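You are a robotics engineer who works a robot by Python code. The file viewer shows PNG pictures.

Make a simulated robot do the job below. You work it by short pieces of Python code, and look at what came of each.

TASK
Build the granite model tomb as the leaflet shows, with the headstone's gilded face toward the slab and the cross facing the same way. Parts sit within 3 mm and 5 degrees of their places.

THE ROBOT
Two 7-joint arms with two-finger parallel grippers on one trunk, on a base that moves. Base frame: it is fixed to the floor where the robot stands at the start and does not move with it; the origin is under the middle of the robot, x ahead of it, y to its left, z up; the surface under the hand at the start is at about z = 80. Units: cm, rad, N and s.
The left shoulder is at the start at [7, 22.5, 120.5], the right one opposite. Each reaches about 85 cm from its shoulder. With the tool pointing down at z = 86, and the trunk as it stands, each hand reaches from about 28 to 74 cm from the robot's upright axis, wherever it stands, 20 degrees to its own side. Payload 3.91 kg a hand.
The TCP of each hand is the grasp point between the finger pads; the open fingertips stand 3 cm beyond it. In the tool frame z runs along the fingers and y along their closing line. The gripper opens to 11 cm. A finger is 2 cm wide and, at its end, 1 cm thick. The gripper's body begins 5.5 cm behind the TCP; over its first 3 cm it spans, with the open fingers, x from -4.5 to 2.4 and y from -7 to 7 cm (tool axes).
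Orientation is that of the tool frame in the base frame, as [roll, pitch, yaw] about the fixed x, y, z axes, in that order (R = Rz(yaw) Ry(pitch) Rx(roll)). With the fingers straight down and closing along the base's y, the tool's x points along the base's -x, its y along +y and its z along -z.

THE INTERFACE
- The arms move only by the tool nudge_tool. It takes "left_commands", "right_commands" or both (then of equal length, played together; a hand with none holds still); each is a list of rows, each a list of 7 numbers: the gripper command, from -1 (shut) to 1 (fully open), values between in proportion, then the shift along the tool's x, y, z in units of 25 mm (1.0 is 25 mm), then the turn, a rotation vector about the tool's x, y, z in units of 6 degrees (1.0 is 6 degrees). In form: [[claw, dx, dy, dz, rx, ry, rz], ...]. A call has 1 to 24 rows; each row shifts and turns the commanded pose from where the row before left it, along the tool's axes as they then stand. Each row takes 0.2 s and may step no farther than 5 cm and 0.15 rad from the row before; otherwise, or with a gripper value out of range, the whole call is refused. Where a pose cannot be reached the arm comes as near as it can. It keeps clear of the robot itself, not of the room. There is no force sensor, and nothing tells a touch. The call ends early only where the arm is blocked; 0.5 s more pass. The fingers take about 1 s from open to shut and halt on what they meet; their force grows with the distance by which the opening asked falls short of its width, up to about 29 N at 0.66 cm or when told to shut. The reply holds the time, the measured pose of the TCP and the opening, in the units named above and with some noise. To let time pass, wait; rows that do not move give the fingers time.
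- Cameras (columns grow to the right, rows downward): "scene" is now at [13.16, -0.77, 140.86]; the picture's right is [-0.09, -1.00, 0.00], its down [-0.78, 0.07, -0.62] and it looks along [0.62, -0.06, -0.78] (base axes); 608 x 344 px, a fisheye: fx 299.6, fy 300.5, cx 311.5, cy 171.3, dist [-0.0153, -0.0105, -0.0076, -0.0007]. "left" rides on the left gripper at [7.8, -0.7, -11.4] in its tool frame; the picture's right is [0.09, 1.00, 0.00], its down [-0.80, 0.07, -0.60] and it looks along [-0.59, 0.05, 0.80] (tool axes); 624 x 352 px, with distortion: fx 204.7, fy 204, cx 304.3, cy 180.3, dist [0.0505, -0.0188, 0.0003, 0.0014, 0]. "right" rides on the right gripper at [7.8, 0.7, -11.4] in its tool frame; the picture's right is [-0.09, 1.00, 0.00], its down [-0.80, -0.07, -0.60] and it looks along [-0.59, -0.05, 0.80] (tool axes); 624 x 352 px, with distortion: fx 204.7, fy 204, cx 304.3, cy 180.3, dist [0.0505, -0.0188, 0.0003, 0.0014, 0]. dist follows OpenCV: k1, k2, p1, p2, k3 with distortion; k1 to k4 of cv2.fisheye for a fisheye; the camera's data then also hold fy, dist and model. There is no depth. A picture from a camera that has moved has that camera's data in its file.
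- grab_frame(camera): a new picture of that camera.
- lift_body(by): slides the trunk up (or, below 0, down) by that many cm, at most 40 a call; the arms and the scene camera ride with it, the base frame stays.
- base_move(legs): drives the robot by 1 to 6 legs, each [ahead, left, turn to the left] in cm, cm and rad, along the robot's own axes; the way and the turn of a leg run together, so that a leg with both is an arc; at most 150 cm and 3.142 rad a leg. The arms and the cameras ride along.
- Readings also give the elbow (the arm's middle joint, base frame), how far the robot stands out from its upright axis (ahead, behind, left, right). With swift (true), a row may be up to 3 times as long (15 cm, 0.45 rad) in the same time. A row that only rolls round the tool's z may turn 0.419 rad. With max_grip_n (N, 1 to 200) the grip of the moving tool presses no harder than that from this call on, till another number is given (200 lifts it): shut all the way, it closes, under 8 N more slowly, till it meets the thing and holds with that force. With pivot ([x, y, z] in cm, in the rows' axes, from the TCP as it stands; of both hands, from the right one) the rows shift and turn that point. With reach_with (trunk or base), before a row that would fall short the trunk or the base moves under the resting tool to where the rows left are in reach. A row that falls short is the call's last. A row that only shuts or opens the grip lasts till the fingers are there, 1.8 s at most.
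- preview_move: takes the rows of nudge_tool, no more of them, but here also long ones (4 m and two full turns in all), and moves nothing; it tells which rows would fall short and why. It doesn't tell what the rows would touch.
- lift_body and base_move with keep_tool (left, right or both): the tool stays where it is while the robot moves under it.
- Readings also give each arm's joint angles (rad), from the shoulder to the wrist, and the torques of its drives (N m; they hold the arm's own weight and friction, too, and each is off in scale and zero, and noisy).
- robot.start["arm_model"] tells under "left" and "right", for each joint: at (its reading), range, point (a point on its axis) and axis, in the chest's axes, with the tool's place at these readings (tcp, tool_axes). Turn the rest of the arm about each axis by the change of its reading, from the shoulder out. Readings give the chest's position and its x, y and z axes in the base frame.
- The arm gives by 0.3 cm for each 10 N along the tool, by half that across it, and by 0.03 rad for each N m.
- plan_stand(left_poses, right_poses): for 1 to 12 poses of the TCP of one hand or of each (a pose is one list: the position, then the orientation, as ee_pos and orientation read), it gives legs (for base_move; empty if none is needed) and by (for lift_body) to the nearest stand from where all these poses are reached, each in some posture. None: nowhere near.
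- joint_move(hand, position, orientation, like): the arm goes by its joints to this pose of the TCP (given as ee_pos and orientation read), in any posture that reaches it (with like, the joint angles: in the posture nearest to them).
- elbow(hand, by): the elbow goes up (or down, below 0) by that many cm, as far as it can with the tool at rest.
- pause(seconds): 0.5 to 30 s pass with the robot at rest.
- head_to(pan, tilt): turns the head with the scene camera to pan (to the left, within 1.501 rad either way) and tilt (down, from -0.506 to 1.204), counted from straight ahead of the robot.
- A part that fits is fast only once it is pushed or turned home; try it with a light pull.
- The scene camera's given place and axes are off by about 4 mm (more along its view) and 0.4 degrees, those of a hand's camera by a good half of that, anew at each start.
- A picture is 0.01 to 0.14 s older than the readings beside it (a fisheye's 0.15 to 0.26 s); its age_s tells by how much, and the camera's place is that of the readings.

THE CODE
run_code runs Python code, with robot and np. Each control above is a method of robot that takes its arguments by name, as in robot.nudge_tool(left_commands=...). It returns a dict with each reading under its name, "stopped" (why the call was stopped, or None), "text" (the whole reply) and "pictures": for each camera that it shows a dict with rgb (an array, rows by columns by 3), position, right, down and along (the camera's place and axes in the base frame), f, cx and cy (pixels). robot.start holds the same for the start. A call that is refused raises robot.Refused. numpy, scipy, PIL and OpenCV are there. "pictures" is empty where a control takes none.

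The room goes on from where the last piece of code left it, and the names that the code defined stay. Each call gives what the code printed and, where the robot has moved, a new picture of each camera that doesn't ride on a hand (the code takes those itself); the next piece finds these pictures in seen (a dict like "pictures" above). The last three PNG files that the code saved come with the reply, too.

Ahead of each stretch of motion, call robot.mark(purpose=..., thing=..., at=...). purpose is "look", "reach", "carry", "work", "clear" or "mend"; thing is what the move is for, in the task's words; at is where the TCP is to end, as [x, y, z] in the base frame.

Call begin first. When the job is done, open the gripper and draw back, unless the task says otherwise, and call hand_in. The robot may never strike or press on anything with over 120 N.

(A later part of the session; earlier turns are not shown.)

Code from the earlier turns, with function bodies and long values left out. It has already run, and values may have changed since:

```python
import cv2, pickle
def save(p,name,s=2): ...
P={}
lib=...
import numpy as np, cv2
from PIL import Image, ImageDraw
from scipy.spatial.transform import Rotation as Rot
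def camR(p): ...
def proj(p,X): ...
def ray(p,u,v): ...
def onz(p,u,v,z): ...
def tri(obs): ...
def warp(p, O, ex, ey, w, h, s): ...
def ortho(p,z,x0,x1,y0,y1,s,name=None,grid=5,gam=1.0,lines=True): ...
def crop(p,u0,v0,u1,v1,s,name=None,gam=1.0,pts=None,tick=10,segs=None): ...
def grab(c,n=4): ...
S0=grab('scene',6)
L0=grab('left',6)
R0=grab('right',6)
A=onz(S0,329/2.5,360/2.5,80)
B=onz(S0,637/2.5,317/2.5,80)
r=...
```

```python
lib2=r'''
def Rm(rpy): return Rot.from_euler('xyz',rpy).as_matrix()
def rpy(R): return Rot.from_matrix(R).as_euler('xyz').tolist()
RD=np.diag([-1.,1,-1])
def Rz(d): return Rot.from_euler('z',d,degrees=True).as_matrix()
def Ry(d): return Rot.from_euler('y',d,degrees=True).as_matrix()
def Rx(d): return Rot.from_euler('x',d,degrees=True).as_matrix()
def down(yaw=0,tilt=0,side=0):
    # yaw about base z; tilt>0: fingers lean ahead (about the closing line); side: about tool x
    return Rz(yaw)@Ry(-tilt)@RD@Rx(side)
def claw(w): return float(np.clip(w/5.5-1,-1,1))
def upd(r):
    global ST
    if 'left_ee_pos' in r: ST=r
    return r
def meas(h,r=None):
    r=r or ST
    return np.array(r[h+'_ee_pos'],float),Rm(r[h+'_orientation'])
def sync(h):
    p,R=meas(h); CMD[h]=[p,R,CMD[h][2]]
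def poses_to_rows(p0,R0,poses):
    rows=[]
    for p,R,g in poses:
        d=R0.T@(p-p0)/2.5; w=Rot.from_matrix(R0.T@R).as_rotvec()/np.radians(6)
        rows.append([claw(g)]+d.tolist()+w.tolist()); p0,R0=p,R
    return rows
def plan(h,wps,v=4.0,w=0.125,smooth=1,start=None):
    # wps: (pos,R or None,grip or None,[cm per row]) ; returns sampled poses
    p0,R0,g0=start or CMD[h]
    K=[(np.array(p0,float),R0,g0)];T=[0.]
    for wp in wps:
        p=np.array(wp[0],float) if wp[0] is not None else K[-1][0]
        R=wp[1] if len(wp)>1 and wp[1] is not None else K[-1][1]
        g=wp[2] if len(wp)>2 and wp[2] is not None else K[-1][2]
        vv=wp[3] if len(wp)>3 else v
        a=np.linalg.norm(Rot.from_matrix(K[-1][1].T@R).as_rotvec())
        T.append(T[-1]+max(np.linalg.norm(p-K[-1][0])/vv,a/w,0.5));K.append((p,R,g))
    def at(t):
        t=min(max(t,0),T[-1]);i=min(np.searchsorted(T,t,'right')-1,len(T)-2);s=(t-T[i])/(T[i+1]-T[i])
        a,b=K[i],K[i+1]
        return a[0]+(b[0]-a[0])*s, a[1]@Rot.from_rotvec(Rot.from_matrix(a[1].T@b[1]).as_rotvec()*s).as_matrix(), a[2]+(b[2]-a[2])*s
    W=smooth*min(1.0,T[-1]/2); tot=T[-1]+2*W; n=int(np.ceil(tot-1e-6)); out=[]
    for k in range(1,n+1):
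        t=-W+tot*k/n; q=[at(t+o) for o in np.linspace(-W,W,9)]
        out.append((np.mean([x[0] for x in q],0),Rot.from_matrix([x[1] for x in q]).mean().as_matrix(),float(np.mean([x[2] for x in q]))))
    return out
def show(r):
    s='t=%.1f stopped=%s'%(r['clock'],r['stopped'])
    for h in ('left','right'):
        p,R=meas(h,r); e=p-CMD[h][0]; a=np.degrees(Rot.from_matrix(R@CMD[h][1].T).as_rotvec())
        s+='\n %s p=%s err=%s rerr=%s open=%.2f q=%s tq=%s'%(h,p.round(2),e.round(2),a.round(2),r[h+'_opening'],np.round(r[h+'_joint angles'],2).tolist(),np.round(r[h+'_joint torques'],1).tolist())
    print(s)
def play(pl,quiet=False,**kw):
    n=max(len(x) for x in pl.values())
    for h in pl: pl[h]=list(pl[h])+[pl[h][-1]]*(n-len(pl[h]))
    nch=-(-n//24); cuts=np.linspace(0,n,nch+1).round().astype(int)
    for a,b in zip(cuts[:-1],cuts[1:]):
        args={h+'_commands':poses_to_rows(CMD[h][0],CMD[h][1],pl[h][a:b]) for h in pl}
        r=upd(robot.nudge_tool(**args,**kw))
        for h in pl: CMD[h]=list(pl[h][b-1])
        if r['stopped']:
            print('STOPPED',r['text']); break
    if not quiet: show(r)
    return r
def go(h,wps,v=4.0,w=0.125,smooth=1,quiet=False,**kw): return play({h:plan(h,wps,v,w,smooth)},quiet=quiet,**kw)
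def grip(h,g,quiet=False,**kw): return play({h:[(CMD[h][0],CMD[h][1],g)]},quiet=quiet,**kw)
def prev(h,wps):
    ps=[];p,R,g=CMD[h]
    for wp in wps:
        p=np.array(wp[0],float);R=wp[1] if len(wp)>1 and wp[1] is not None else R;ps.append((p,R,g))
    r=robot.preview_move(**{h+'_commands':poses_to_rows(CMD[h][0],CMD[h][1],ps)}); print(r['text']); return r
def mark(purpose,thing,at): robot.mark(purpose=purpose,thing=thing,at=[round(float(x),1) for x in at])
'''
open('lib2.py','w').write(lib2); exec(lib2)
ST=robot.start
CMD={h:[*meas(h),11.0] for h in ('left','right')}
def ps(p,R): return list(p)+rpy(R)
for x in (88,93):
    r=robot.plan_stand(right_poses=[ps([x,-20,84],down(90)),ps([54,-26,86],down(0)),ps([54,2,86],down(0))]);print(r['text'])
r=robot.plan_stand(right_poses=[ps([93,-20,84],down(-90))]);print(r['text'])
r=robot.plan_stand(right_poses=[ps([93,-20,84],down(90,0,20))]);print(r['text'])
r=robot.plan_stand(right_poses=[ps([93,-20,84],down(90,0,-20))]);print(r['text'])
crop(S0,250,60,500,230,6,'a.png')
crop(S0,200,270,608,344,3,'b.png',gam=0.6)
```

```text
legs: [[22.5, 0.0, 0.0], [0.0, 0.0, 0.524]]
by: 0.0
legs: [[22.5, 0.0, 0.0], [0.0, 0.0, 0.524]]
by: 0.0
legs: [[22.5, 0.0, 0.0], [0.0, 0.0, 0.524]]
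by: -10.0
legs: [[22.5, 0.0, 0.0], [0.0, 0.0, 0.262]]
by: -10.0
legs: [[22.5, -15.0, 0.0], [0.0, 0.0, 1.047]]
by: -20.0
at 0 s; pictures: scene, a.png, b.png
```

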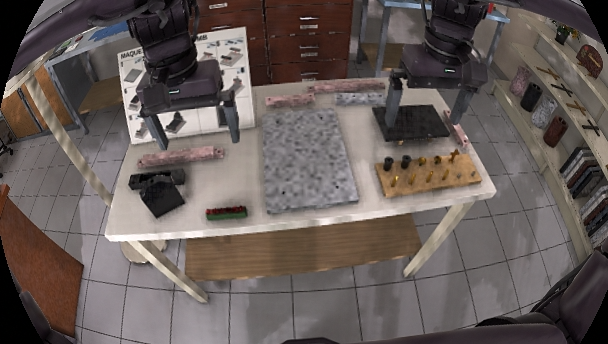

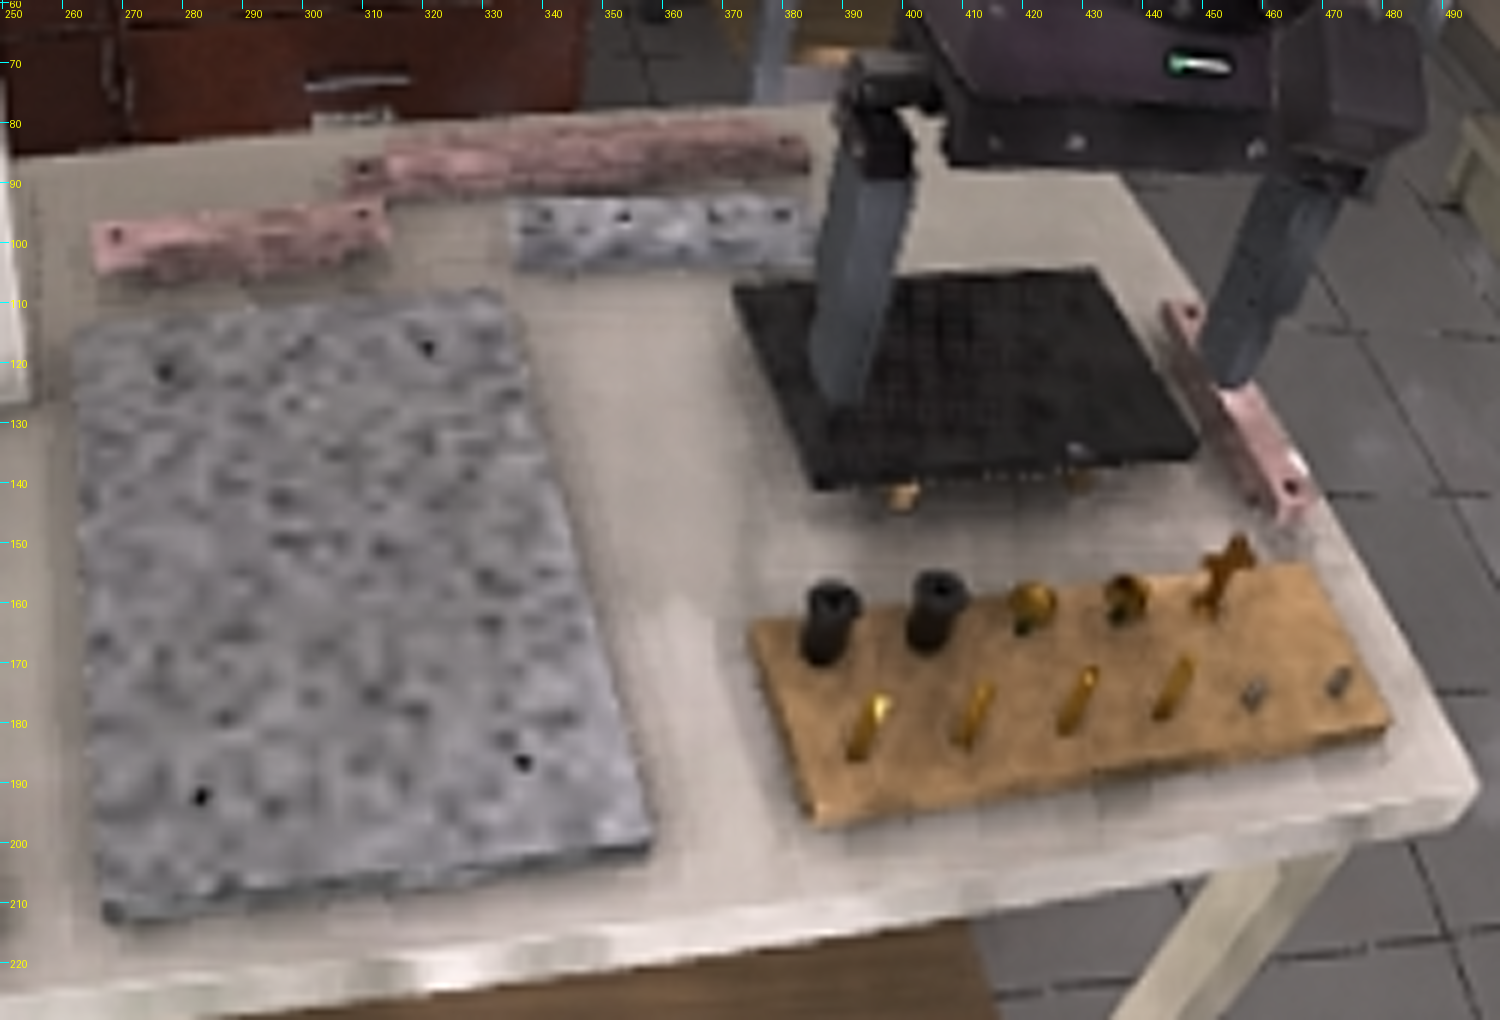

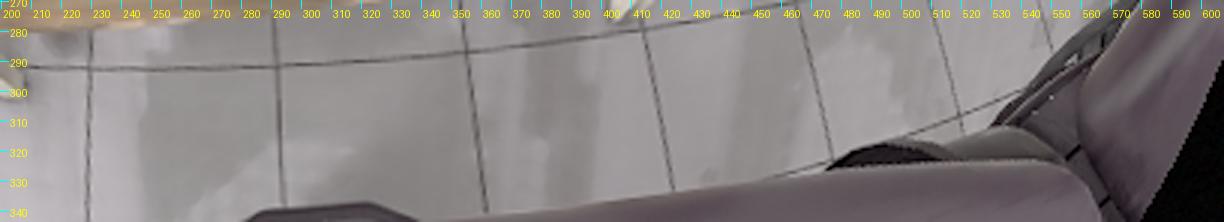

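```python
lib3=r'''
from scipy.optimize import least_squares
AM=robot.start['arm_model']
def rot_ax(a,t):
    K=np.array([[0,-a[2],a[1]],[a[2],0,-a[0]],[-a[1],a[0],0]]);return np.eye(3)+np.sin(t)*K+(1-np.cos(t))*K@K
_M={h:dict(at=np.array(AM[h]['at']),pt=np.array(AM[h]['point']),ax=np.array([np.array(a)/np.linalg.norm(a) for a in AM[h]['axis']]),tcp=np.array(AM[h]['tcp']),R=np.array(AM[h]['tool_axes']).T,rng=np.array(AM[h]['range'])) for h in AM}
def fkc(h,q,full=False):
    m=_M[h];R=np.eye(3);t=np.zeros(3);P=[];A=[]
    for i in range(7):
        P.append(R@m['pt'][i]+t);A.append(R@m['ax'][i])
        Ri=rot_ax(m['ax'][i],q[i]-m['at'][i]);ti=m['pt'][i]-Ri@m['pt'][i]
        t=R@ti+t;R=R@Ri
    p=R@m['tcp']+t
    if full: return p,R@m['R'],np.array(P),np.array(A)
    return p,R@m['R']
def chest(base=None):
    if base is None: return np.array(ST['chest position']),np.array(ST['chest axes']).T
    x,y,hd,z=base; return np.array([x+0.4,y,z]),Rz(hd)
def ik(h,p,R,q0,base=None,margin=0.05,it=60):
    c,C=chest(base);pc=C.T@(np.array(p)-c);Rc=C.T@R;rg=_M[h]['rng'];q=np.clip(np.array(q0,float),rg[:,0]+margin,rg[:,1]-margin)
    for k in range(it):
        pp,RR,P,A=fkc(h,q,True)
        e=np.r_[pc-pp,20*Rot.from_matrix(Rc@RR.T).as_rotvec()]
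        if np.linalg.norm(e)<0.02:break
        J=np.vstack([np.cross(A,pp-P).T,20*A.T]);W=np.ones(7)
        for _ in range(3):
            dq=W*((J*W).T@np.linalg.solve((J*W)@(J*W).T+1.0*np.eye(6),e))
            hit=((q+dq<rg[:,0]+margin)&(q<rg[:,0]+margin+1e-6))|((q+dq>rg[:,1]-margin)&(q>rg[:,1]-margin-1e-6))
            if not hit.any():break
            W[hit]=0
        dq*=min(1,0.3/max(abs(dq).max(),1e-9));q=np.clip(q+dq,rg[:,0]+margin,rg[:,1]-margin)
    return q,np.linalg.norm(e),C@P[3]+c
def iks(h,p,R,base=None,n=12,margin=0.05):
    rg=_M[h]['rng'];rs=np.random.RandomState(0);out=[]
    for k in range(n):
        q0=_M[h]['at'] if k==0 else rs.uniform(rg[:,0],rg[:,1])
        out.append(ik(h,p,R,q0,base,margin))
    return out
'''
open('lib3.py','w').write(lib3); exec(lib3)
for h in AM:
    P_=_M[h]['pt']; print(h,[round(np.linalg.norm(P_[i+1]-P_[i]),1) for i in range(6)])
    c,C=chest();p,R=fkc(h,ST[h+'_joint angles']);print(C@p+c,ST[h+'_ee_pos'])
for base in [(18,0,0,120),(18,0,0,110),(22,0,0,110),(22,0,0,120)]:
  print(base)
  for nm,h,p,R in [('longfar90','right',[93,-20,84],down(90)),('longfar-90','right',[93,-20,84],down(-90)),('lf90s','right',[93,-20,84],down(90,0,20)),('grey','right',[88,-24,84],down(90)),('short','right',[88,-1,84],down(90)),('shortL','left',[88,-1,84],down(-90)),('pin','right',[54,-26,86],down(0)),('hole','right',[54,2,86],down(0)),('holefar','right',[80,2,86],down(0))]:
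    o=iks(h,p,R,base,6); print('  ',nm,[round(x[1],1) for x in o],o[0][0].round(2),o[0][2].round(0))
```

```text
left [np.float64(7.0), np.float64(9.0), np.float64(21.1), np.float64(28.6), np.float64(7.5), np.float64(5.5)]
[ 45.22754351  13.57520984 112.28888961] [45.7, 13.59, 112.22]
right [np.float64(7.0), np.float64(9.0), np.float64(21.1), np.float64(28.6), np.float64(7.5), np.float64(5.5)]
[ 45.38042913 -22.55716219 113.20193898] [45.82, -22.5, 113.1]
(18, 0, 0, 120)
   longfar90 [np.float64(17.3), np.float64(17.3), np.float64(7.0), np.float64(6.9), np.float64(7.0), np.float64(20.6)] [-1.1   2.52  0.66  1.49 -0.6   0.22  0.94] [ 48. -39. 130.]
   longfar-90 [np.float64(27.6), np.float64(17.3), np.float64(18.4), np.float64(21.1), np.float64(3.4), np.float64(7.0)] [-1.1   2.52  0.85  1.36 -1.03  0.26  2.95] [ 48. -39. 130.]
   lf90s [np.float64(14.5), np.float64(0.0), np.float64(0.0), np.float64(0.0), np.float64(0.0), np.float64(23.7)] [-1.1   2.52  0.64  1.54 -0.52  0.03  0.94] [ 48. -39. 130.]
   grey [np.float64(12.8), np.float64(12.9), np.float64(2.6), np.float64(2.5), np.float64(2.7), np.float64(18.0)] [-1.1   2.52  0.51  1.46 -0.44  0.32  0.94] [ 48. -39. 130.]
   short [np.float64(22.2), np.float64(22.1), np.float64(5.8), np.float64(7.4), np.float64(7.5), np.float64(18.1)] [-1.1   2.52  0.81  1.73 -0.56  0.12  1.14] [ 48. -39. 130.]
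   shortL [np.float64(4.5), np.float64(23.2), np.float64(4.5), np.float64(10.1), np.float64(7.5), np.float64(18.5)] [ 1.44 -0.35 -2.52  0.22 -0.91  0.75  0.98] [ 52.  11. 115.]
   pin [np.float64(0.0), np.float64(7.9), np.float64(20.2), np.float64(53.9), np.float64(30.8), np.float64(7.7)] [-0.93  2.29  0.46  2.2  -0.86  0.02  2.69] [ 42. -44. 131.]
   hole [np.float64(11.7), np.float64(34.5), np.float64(17.2), np.float64(44.1), np.float64(40.9), np.float64(0.0)] [-1.1   2.52  0.82  2.25 -0.61  0.01  2.95] [ 48. -39. 130.]
   holefar [np.float64(19.2), np.float64(21.8), np.float64(12.8), np.float64(23.9), np.float64(23.9), np.float64(6.4)] [-1.1   2.52  0.91  1.91 -0.69 -0.03  2.82] [ 48. -39. 130.]
(18, 0, 0, 110)
   longfar90 [np.float64(13.6), np.float64(13.6), np.float64(6.5), np.float64(6.4), np.float64(5.7), np.float64(16.6)] [-1.1   2.52  0.76  1.37 -0.66  0.34  0.89] [ 48. -39. 120.]
   longfar-90 [np.float64(23.6), np.float64(13.6), np.float64(14.0), np.float64(17.3), np.float64(2.3), np.float64(6.6)] [-1.1   2.52  1.03  1.21 -1.23  0.33  2.95] [ 48. -39. 120.]
   lf90s [np.float64(10.0), np.float64(10.0), np.float64(0.0), np.float64(0.0), np.float64(0.0), np.float64(19.6)] [-1.1   2.52  0.73  1.44 -0.54  0.13  0.89] [ 48. -39. 120.]
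   grey [np.float64(9.4), np.float64(9.4), np.float64(2.3), np.float64(2.3), np.float64(2.2), np.float64(14.3)] [-1.1   2.52  0.75  1.36 -0.77  0.39  0.83] [ 48. -39. 120.]
   short [np.float64(18.7), np.float64(18.7), np.float64(4.6), np.float64(6.7), np.float64(5.4), np.float64(13.4)] [-1.1   2.52  0.85  1.57 -0.49  0.37  1.03] [ 48. -39. 121.]
   shortL [np.float64(3.8), np.float64(19.7), np.float64(3.8), np.float64(8.5), np.float64(8.5), np.float64(13.8)] [ 1.64 -0.35 -2.52  0.3  -1.04  0.89  0.95] [ 53.  11. 110.]
   pin [np.float64(0.0), np.float64(19.1), np.float64(20.8), np.float64(46.7), np.float64(31.3), np.float64(7.5)] [-0.6   2.21  0.51  2.3  -1.08  0.26  2.72] [ 37. -46. 125.]
   hole [np.float64(9.6), np.float64(8.5), np.float64(15.1), np.float64(42.5), np.float64(43.2), np.float64(0.0)] [-1.1   2.52  1.14  2.19 -0.92  0.24  2.95] [ 48. -39. 121.]
   holefar [np.float64(15.9), np.float64(18.6), np.float64(8.3), np.float64(24.7), np.float64(24.7), np.float64(5.3)] [-1.1   2.52  0.98  1.69 -0.65  0.36  2.71] [ 48. -39. 121.]
(22, 0, 0, 110)
   longfar90 [np.float64(11.1), np.float64(11.1), np.float64(2.8), np.float64(3.2), np.float64(2.5), np.float64(14.1)] [-1.1   2.52  0.79  1.41 -0.73  0.35  0.89] [ 52. -39. 120.]
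   longfar-90 [np.float64(22.3), np.float64(11.1), np.float64(10.9), np.float64(15.0), np.float64(0.0), np.float64(3.0)] [-1.1   2.52  0.82  1.09 -1.02  0.71  2.95] [ 52. -39. 121.]
   lf90s [np.float64(7.4), np.float64(7.4), np.float64(0.0), np.float64(1.0), np.float64(1.0), np.float64(17.7)] [-1.1   2.52  0.75  1.48 -0.61  0.12  0.91] [ 52. -39. 120.]
   grey [np.float64(7.0), np.float64(7.0), np.float64(0.0), np.float64(1.7), np.float64(1.7), np.float64(12.9)] [-1.1   2.52  0.78  1.4  -0.86  0.39  0.83] [ 52. -39. 120.]
   short [np.float64(16.6), np.float64(16.6), np.float64(1.2), np.float64(4.3), np.float64(3.4), np.float64(10.9)] [-1.1   2.52  0.9   1.63 -0.59  0.36  1.08] [ 52. -39. 121.]
   shortL [np.float64(1.6), np.float64(17.7), np.float64(1.6), np.float64(5.9), np.float64(8.5), np.float64(11.2)] [ 1.69 -0.35 -2.52  0.4  -1.1   0.92  0.96] [ 57.  11. 112.]
   pin [np.float64(0.0), np.float64(20.7), np.float64(22.8), np.float64(44.3), np.float64(30.7), np.float64(6.9)] [-0.52  2.11  0.48  2.44 -1.14  0.22  2.75] [ 38. -48. 123.]
   hole [np.float64(10.2), np.float64(8.1), np.float64(16.3), np.float64(40.4), np.float64(42.8), np.float64(0.0)] [-1.1   2.52  1.14  2.25 -0.91  0.25  2.95] [ 52. -39. 121.]
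   holefar [np.float64(13.9), np.float64(16.5), np.float64(7.6), np.float64(24.2), np.float64(24.2), np.float64(3.4)] [-1.1   2.52  1.04  1.84 -0.76  0.22  2.86] [ 52. -39. 121.]
(22, 0, 0, 120)
   longfar90 [np.float64(14.8), np.float64(14.9), np.float64(3.5), np.float64(3.6), np.float64(3.6), np.float64(18.0)] [-1.1   2.52  0.67  1.55 -0.66  0.18  0.96] [ 52. -39. 130.]
   longfar-90 [np.float64(26.1), np.float64(14.8), np.float64(15.5), np.float64(18.7), np.float64(0.2), np.float64(3.5)] [-1.1   2.52  0.85  1.36 -1.1   0.31  2.95] [ 52. -39. 130.]
   lf90s [np.float64(11.9), np.float64(0.0), np.float64(0.0), np.float64(0.0), np.float64(0.0), np.float64(21.7)] [-1.1   2.52  0.63  1.59 -0.53  0.02  0.96] [ 52. -39. 130.]
   grey [np.float64(10.4), np.float64(10.4), np.float64(0.0), np.float64(0.0), np.float64(0.0), np.float64(16.1)] [-1.1   2.52  0.54  1.52 -0.54  0.3   0.95] [ 52. -39. 130.]
   short [np.float64(20.1), np.float64(20.1), np.float64(1.8), np.float64(2.9), np.float64(6.5), np.float64(15.6)] [-1.1   2.52  0.85  1.84 -0.65 -0.    1.18] [ 52. -39. 130.]
   shortL [np.float64(2.2), np.float64(21.2), np.float64(2.2), np.float64(5.0), np.float64(4.5), np.float64(16.0)] [ 1.48 -0.35 -2.52  0.31 -0.97  0.78  1.  ] [ 56.  11. 116.]
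   pin [np.float64(0.0), np.float64(6.7), np.float64(22.4), np.float64(51.9), np.float64(29.8), np.float64(6.7)] [-0.89  2.21  0.42  2.33 -0.89 -0.07  2.71] [ 44. -46. 130.]
   hole [np.float64(11.7), np.float64(11.5), np.float64(18.9), np.float64(42.0), np.float64(41.4), np.float64(0.0)] [-1.1   2.52  0.79  2.33 -0.58 -0.03  2.95] [ 52. -39. 130.]
   holefar [np.float64(17.6), np.float64(20.0), np.float64(11.4), np.float64(23.4), np.float64(23.4), np.float64(4.6)] [-1.1   2.52  0.77  1.81 -0.45  0.25  2.73] [ 52. -39. 130.]
at 0 s; pictures: none, as the robot has not moved
```

```python
import time
QN={'left':np.array(AM['left']['at'])}
qa=np.array(AM['right']['at']); 
for cand in ([qa[0]+np.pi,np.pi-qa[1],qa[2]-np.pi,*qa[3:]],[qa[0]+np.pi,np.pi-qa[1],qa[2]+np.pi,*qa[3:]]):
    print(np.round(cand,2),fkc('right',cand)[0])
QN['right']=np.array([qa[0]+np.pi,np.pi-qa[1],qa[2]-np.pi,*qa[3:]])
def best(h,p,R,base,margin=0.08):
    out=[]
    for q7 in (2.6,0.8,-1,-2.6):
      for q1,q2,q3,q5,q6 in ((2.3,0.4,-2.3,-0.8,0.6),(2.3,0.4,-2.3,0.8,-0.3)):
        q=[q1,q2,q3,1.5,q5,q6,q7]
        o=ik(h,p,R,q,base,margin,40)
        if o[1]<0.1: return o
        out.append(o)
    return min(out,key=lambda o:o[1])
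t=time.time()
for zc in (110,120):
  for yaw in (0,90,180):
    print('chest',zc,'yaw',yaw)
    for x in (70,65,60,50,40,35,30):
        print('  x',x,' '.join('%4.1f'%best('right',[x,y,87],down(yaw),(0,0,0,zc))[1] for y in (15,5,-5,-20,-35,-50)))
print(time.time()-t)
print(proj(S0,[[26,0,30],[15,0,125]]))
```

```text
[ 2.68  0.59 -2.45  1.87 -1.23  0.78  2.58] [ 45.04100675 -22.54290969  -7.0291491 ]
[ 2.68  0.59  3.84  1.87 -1.23  0.78  2.58] [ 45.04100675 -22.54290969  -7.0291491 ]
chest 110 yaw 0
  x 70  9.0  4.9  3.8  2.5  3.6  6.5
  x 65  6.5  2.4  0.1  0.0  0.0  3.2
  x 60  4.7  0.2  0.0  0.0  0.0  0.0
  x 50  1.0  0.0  0.0  0.0  0.0  0.0
  x 40  0.0  0.0  0.0  0.0  0.0  0.0
  x 35  0.0  0.0  0.0  0.0  3.0  0.0
  x 30  0.0  0.0  0.0  1.6  0.0  0.0
chest 110 yaw 90
  x 70  8.6  3.4  3.5  2.4  3.5  5.9
  x 65  6.7  2.4  0.1  0.0  0.0  3.3
  x 60  5.1  0.2  0.0  0.0  0.0  0.0
  x 50  1.0  0.0  0.0  0.0  0.0  0.0
  x 40  0.0  0.0  0.0  0.0  0.0  0.0
  x 35  0.0  0.0  0.0  0.0  3.0  0.0
  x 30  0.0  0.0  0.0  1.5  0.0  0.0
chest 110 yaw 180
  x 70  8.6  3.0  4.3  2.4  3.1  6.9
  x 65  6.7  2.4  0.1  0.0  0.0  3.5
  x 60  5.0  0.2  0.0  0.0  0.0  0.0
  x 50  1.0  0.0  0.0  0.0  0.0  0.0
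  x 40  0.0  0.0  0.0  0.0  0.0  0.0
  x 35  0.0  0.0  0.0  0.0  3.0  0.0
  x 30  0.0  0.0  0.0  1.5  0.0  0.0
chest 120 yaw 0
  x 70  9.4  4.8  3.9  2.4  3.1  6.8
  x 65  7.7  2.8  0.3  0.0  0.0  3.5
  x 60  5.3  0.6  0.0  0.0  0.0  0.0
  x 50  1.2  0.0  0.0  0.0  0.0  0.0
  x 40  0.6  0.0  0.2  0.0  0.0  0.0
  x 35  0.0  0.0  0.0  0.0  0.0  0.0
  x 30  0.0  0.0  0.0  0.0  0.0  0.0
chest 120 yaw 90
  x 70  9.3  3.6  1.2  2.3  3.2  6.8
  x 65  7.3  1.8  0.0  0.0  0.0  3.4
  x 60  5.1  0.6  0.0  0.0  0.0  0.0
  x 50  1.2  0.0  0.0  0.0  0.0  0.0
  x 40  0.0  0.0  0.0  0.0  0.0  0.0
  x 35  0.0  0.0  0.0  0.0  0.0  0.0
  x 30  0.0  0.0  0.0  0.0  0.0  0.0
chest 120 yaw 180
  x 70  9.3  4.5  1.5  2.2  3.2  6.8
  x 65  7.3  1.9  0.0  0.0  0.0  3.3
  x 60  5.7  0.6  0.0  0.0  0.0  0.0
  x 50  1.2  0.0  0.0  0.0  0.0  0.0
  x 40  0.0  0.0  0.0  0.0  0.0  0.0
  x 35  0.0  0.0  0.0  0.0  0.0  0.0
  x 30  0.0  0.0  0.0  0.0  0.0  0.0
10.724196672439575
[[305.90181452 337.32405464]
 [292.99131115 338.2165436 ]]
at 0 s; pictures: none, as the robot has not moved
```

```python
mark('look','leaflet',[66.7,13.6,112.2])
r=upd(robot.base_move(legs=[[21,0,0]])); print(r['text'])
sync('left');sync('right')
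S1=grab('scene',6);L1=grab('left',6);R1=grab('right',6)
LB=np.array([78.0,52.1,80]);ex_=np.array([1.7,-42.1,0]);ex_/=np.linalg.norm(ex_)
up_=np.array([15.6,0.63,25.8]);up_/=np.linalg.norm(up_);nL=np.cross(ex_,up_);print(nL)
def camlook(h,cam,R): 
    return np.array(cam)-R@np.array([7.8,-0.7 if h=='left' else 0.7,-11.4])
Rl=down(0,44);cam=LB+21*ex_+14*up_+25*nL;pl=camlook('left',cam,Rl);print(cam,pl,(pl-LB)@nL)
prev('left',[(pl,Rl)])
save(S1,'a.png',2.5);save(R1,'b.png',2.5)
```

```text
clock: 2.4
left_ee_pos: [66.77, 13.5, 112.09]
left_orientation: [-3.142, -0.002, 3.14]
left_opening: 11.01
left_joint angles: [2.344, 0.538, -1.974, 1.796, -1.463, 0.637, 2.728]
left_joint torques: [13.51, 0.32, 8.07, -2.88, 0.01, -0.13, 0.37]
left_elbow: [47.64, 36.12, 138.81]
right_ee_pos: [66.88, -22.63, 113.16]
right_orientation: [-3.141, -0.003, 3.141]
right_opening: 11.01
right_joint angles: [-0.459, 2.553, 0.693, 1.862, -1.229, 0.785, 2.578]
right_joint torques: [11.68, 3.95, 6.37, -5.02, -0.27, -0.07, 0.12]
right_elbow: [40.95, -38.03, 142.91]
trunk travel left (down, up): [-70.0, 24.0]
robot x, y, heading: [20.68, 0.04, -0.003]
stands out: [51.3, 26.5, 43.6, 46.0]
chest position: [21.55, -0.03, 120.59]
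chest axes: [[1.0, -0.0009, -0.0049], [0.0009, 1.0, 0.0003], [0.0049, -0.0003, 1.0]]
head pan, tilt: [-0.094, 0.897]
[-0.85484857 -0.03451883  0.51772808]
[ 64.71836601  30.54660629 104.92083525] [ 78.24832187  31.24660629 102.13869682] 11.96938216789135
every row is in reach
at 2 s; pictures: scene, a.png, b.png
```

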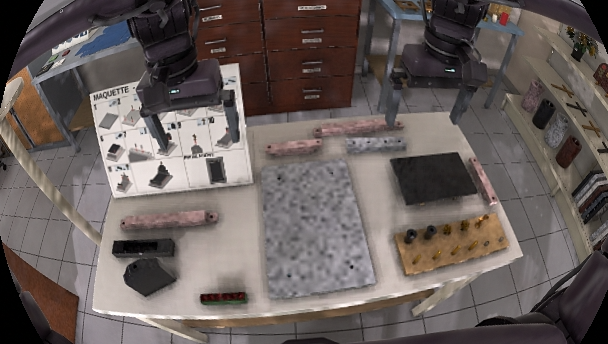

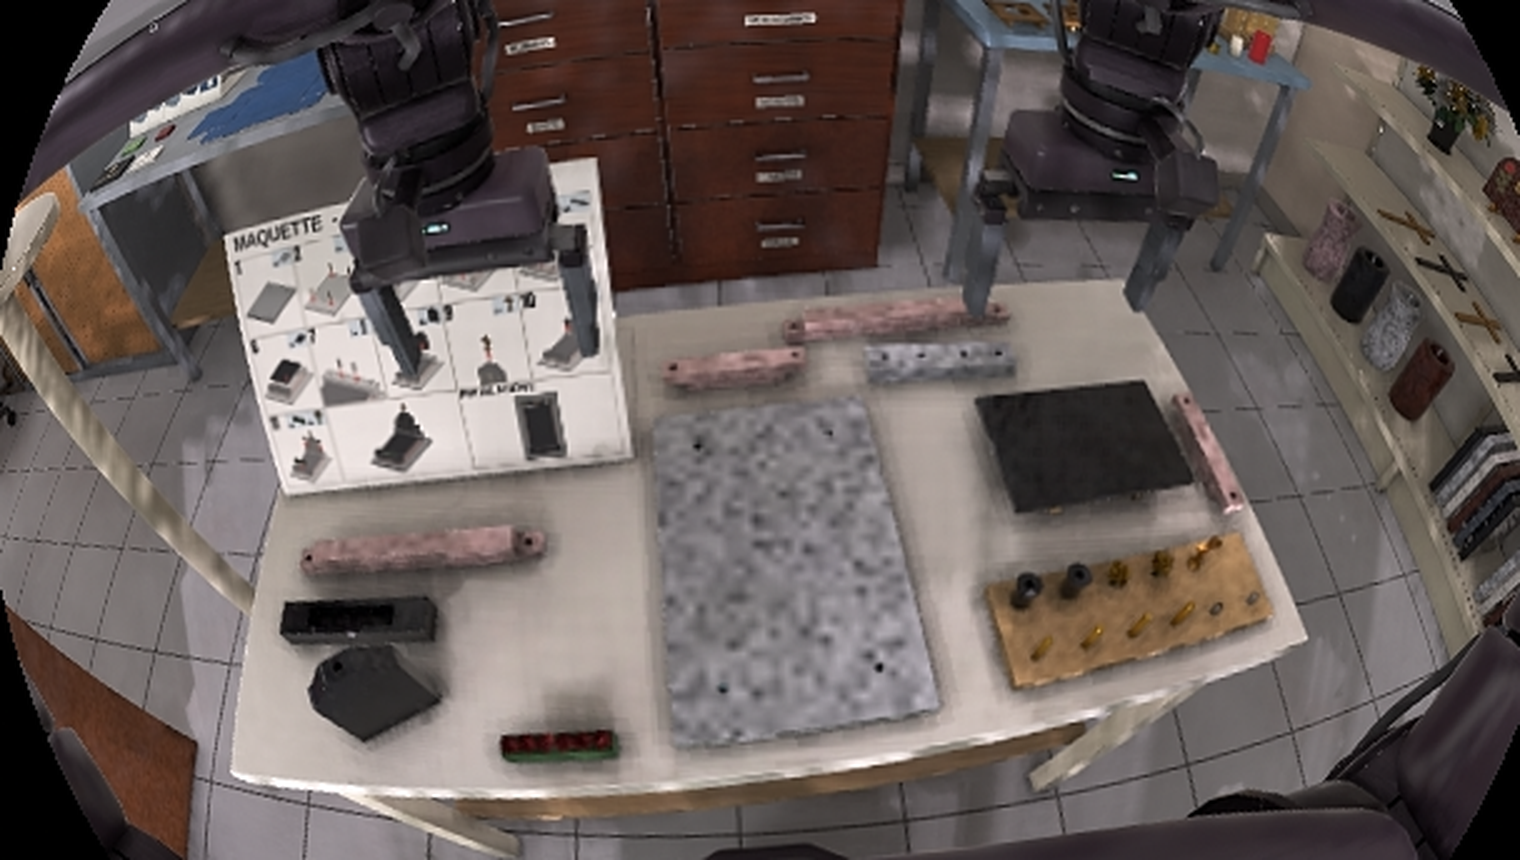

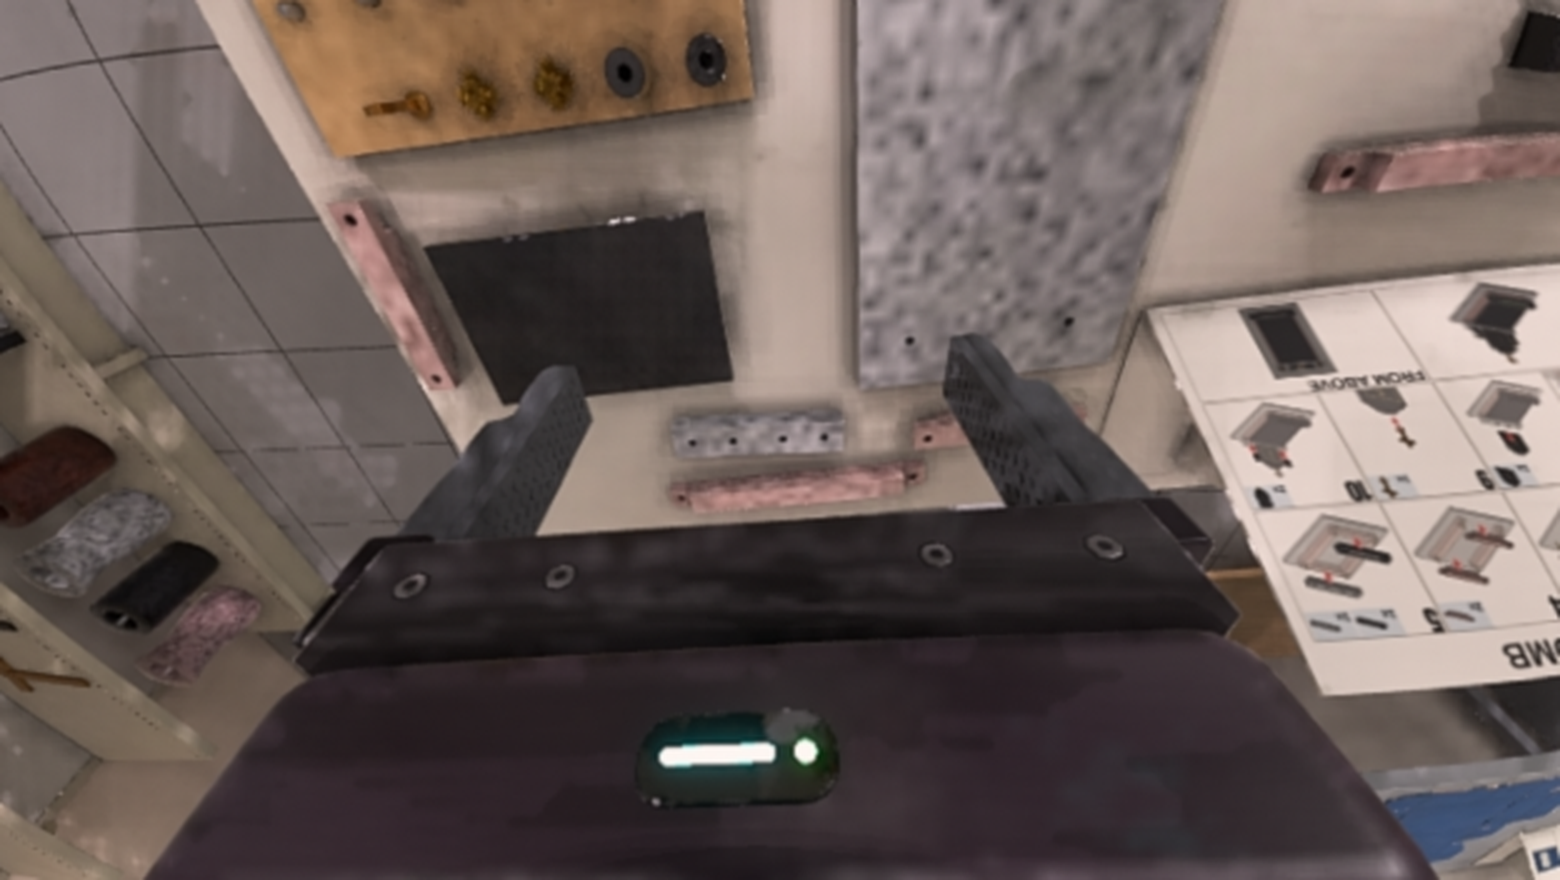

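```python
pickle.dump(dict(S0=S0,L0=L0,R0=R0,S1=S1,L1=L1,R1=R1),open('pics0.pkl','wb'))
def leaf(p,name,s=34,u0=-1,u1=43,v0=-1,v1=31,sharp=0):
    a=warp(p,LB+u0*ex_+v1*up_,ex_,-up_,u1-u0,v1-v0,s)
    Image.fromarray(a).save(name)
leaf(S1,'a.png');leaf(R1,'b.png');leaf(L1,'c.png')
```

```text
at 2 s; pictures: a.png, b.png, c.png
```

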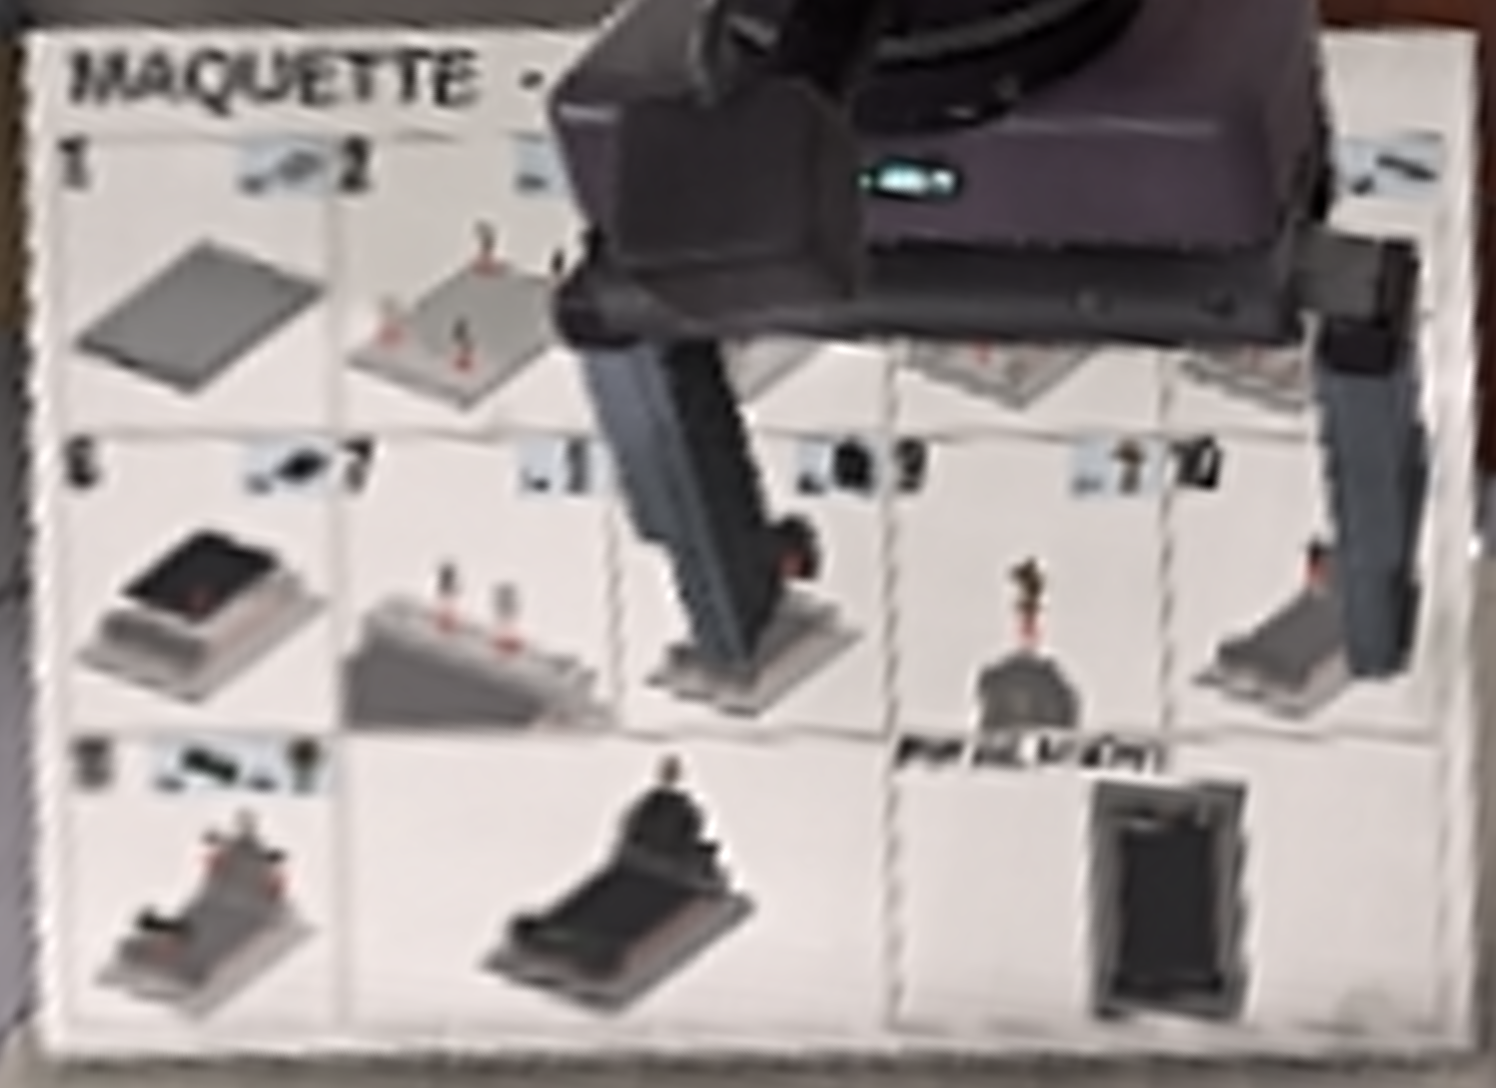

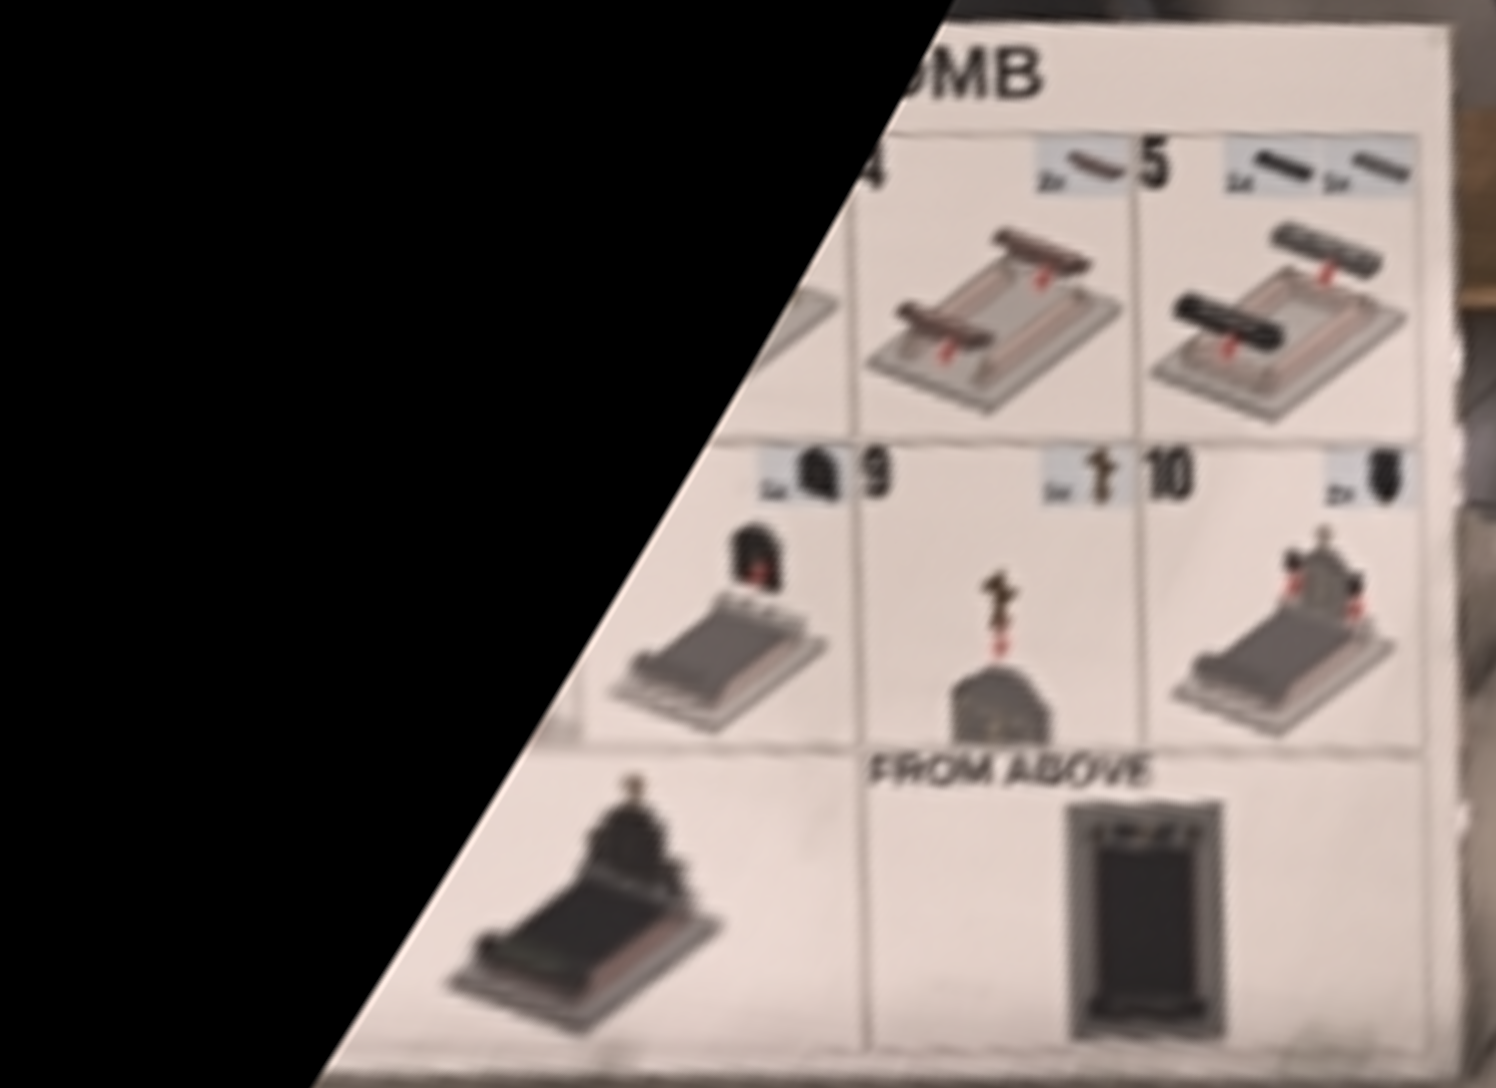

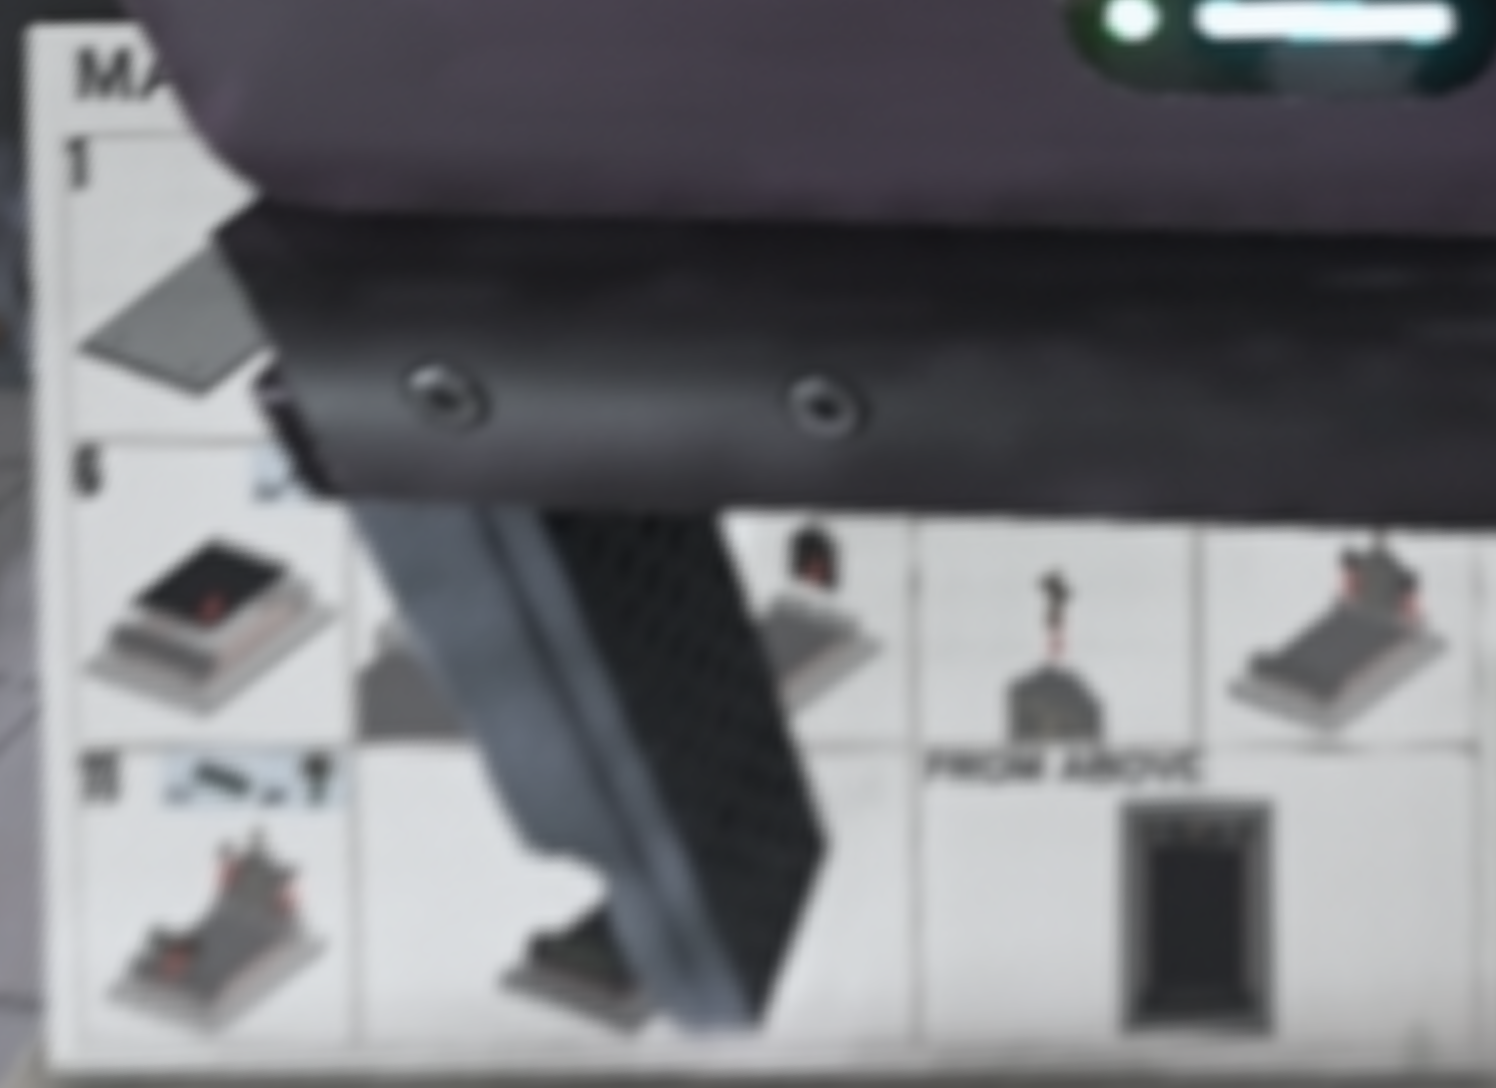

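```python
ortho(R1,82,50,100,-60,15,19,'a.png',lines=False,gam=0.8)
ortho(L1,82,48,100,-20,55,19,'b.png',lines=False,gam=0.7)
ortho(S1,82,44,102,-58,54,13.5,'c.png',lines=False,gam=0.7)
```

```text
at 2 s; pictures: a.png, b.png, c.png
```

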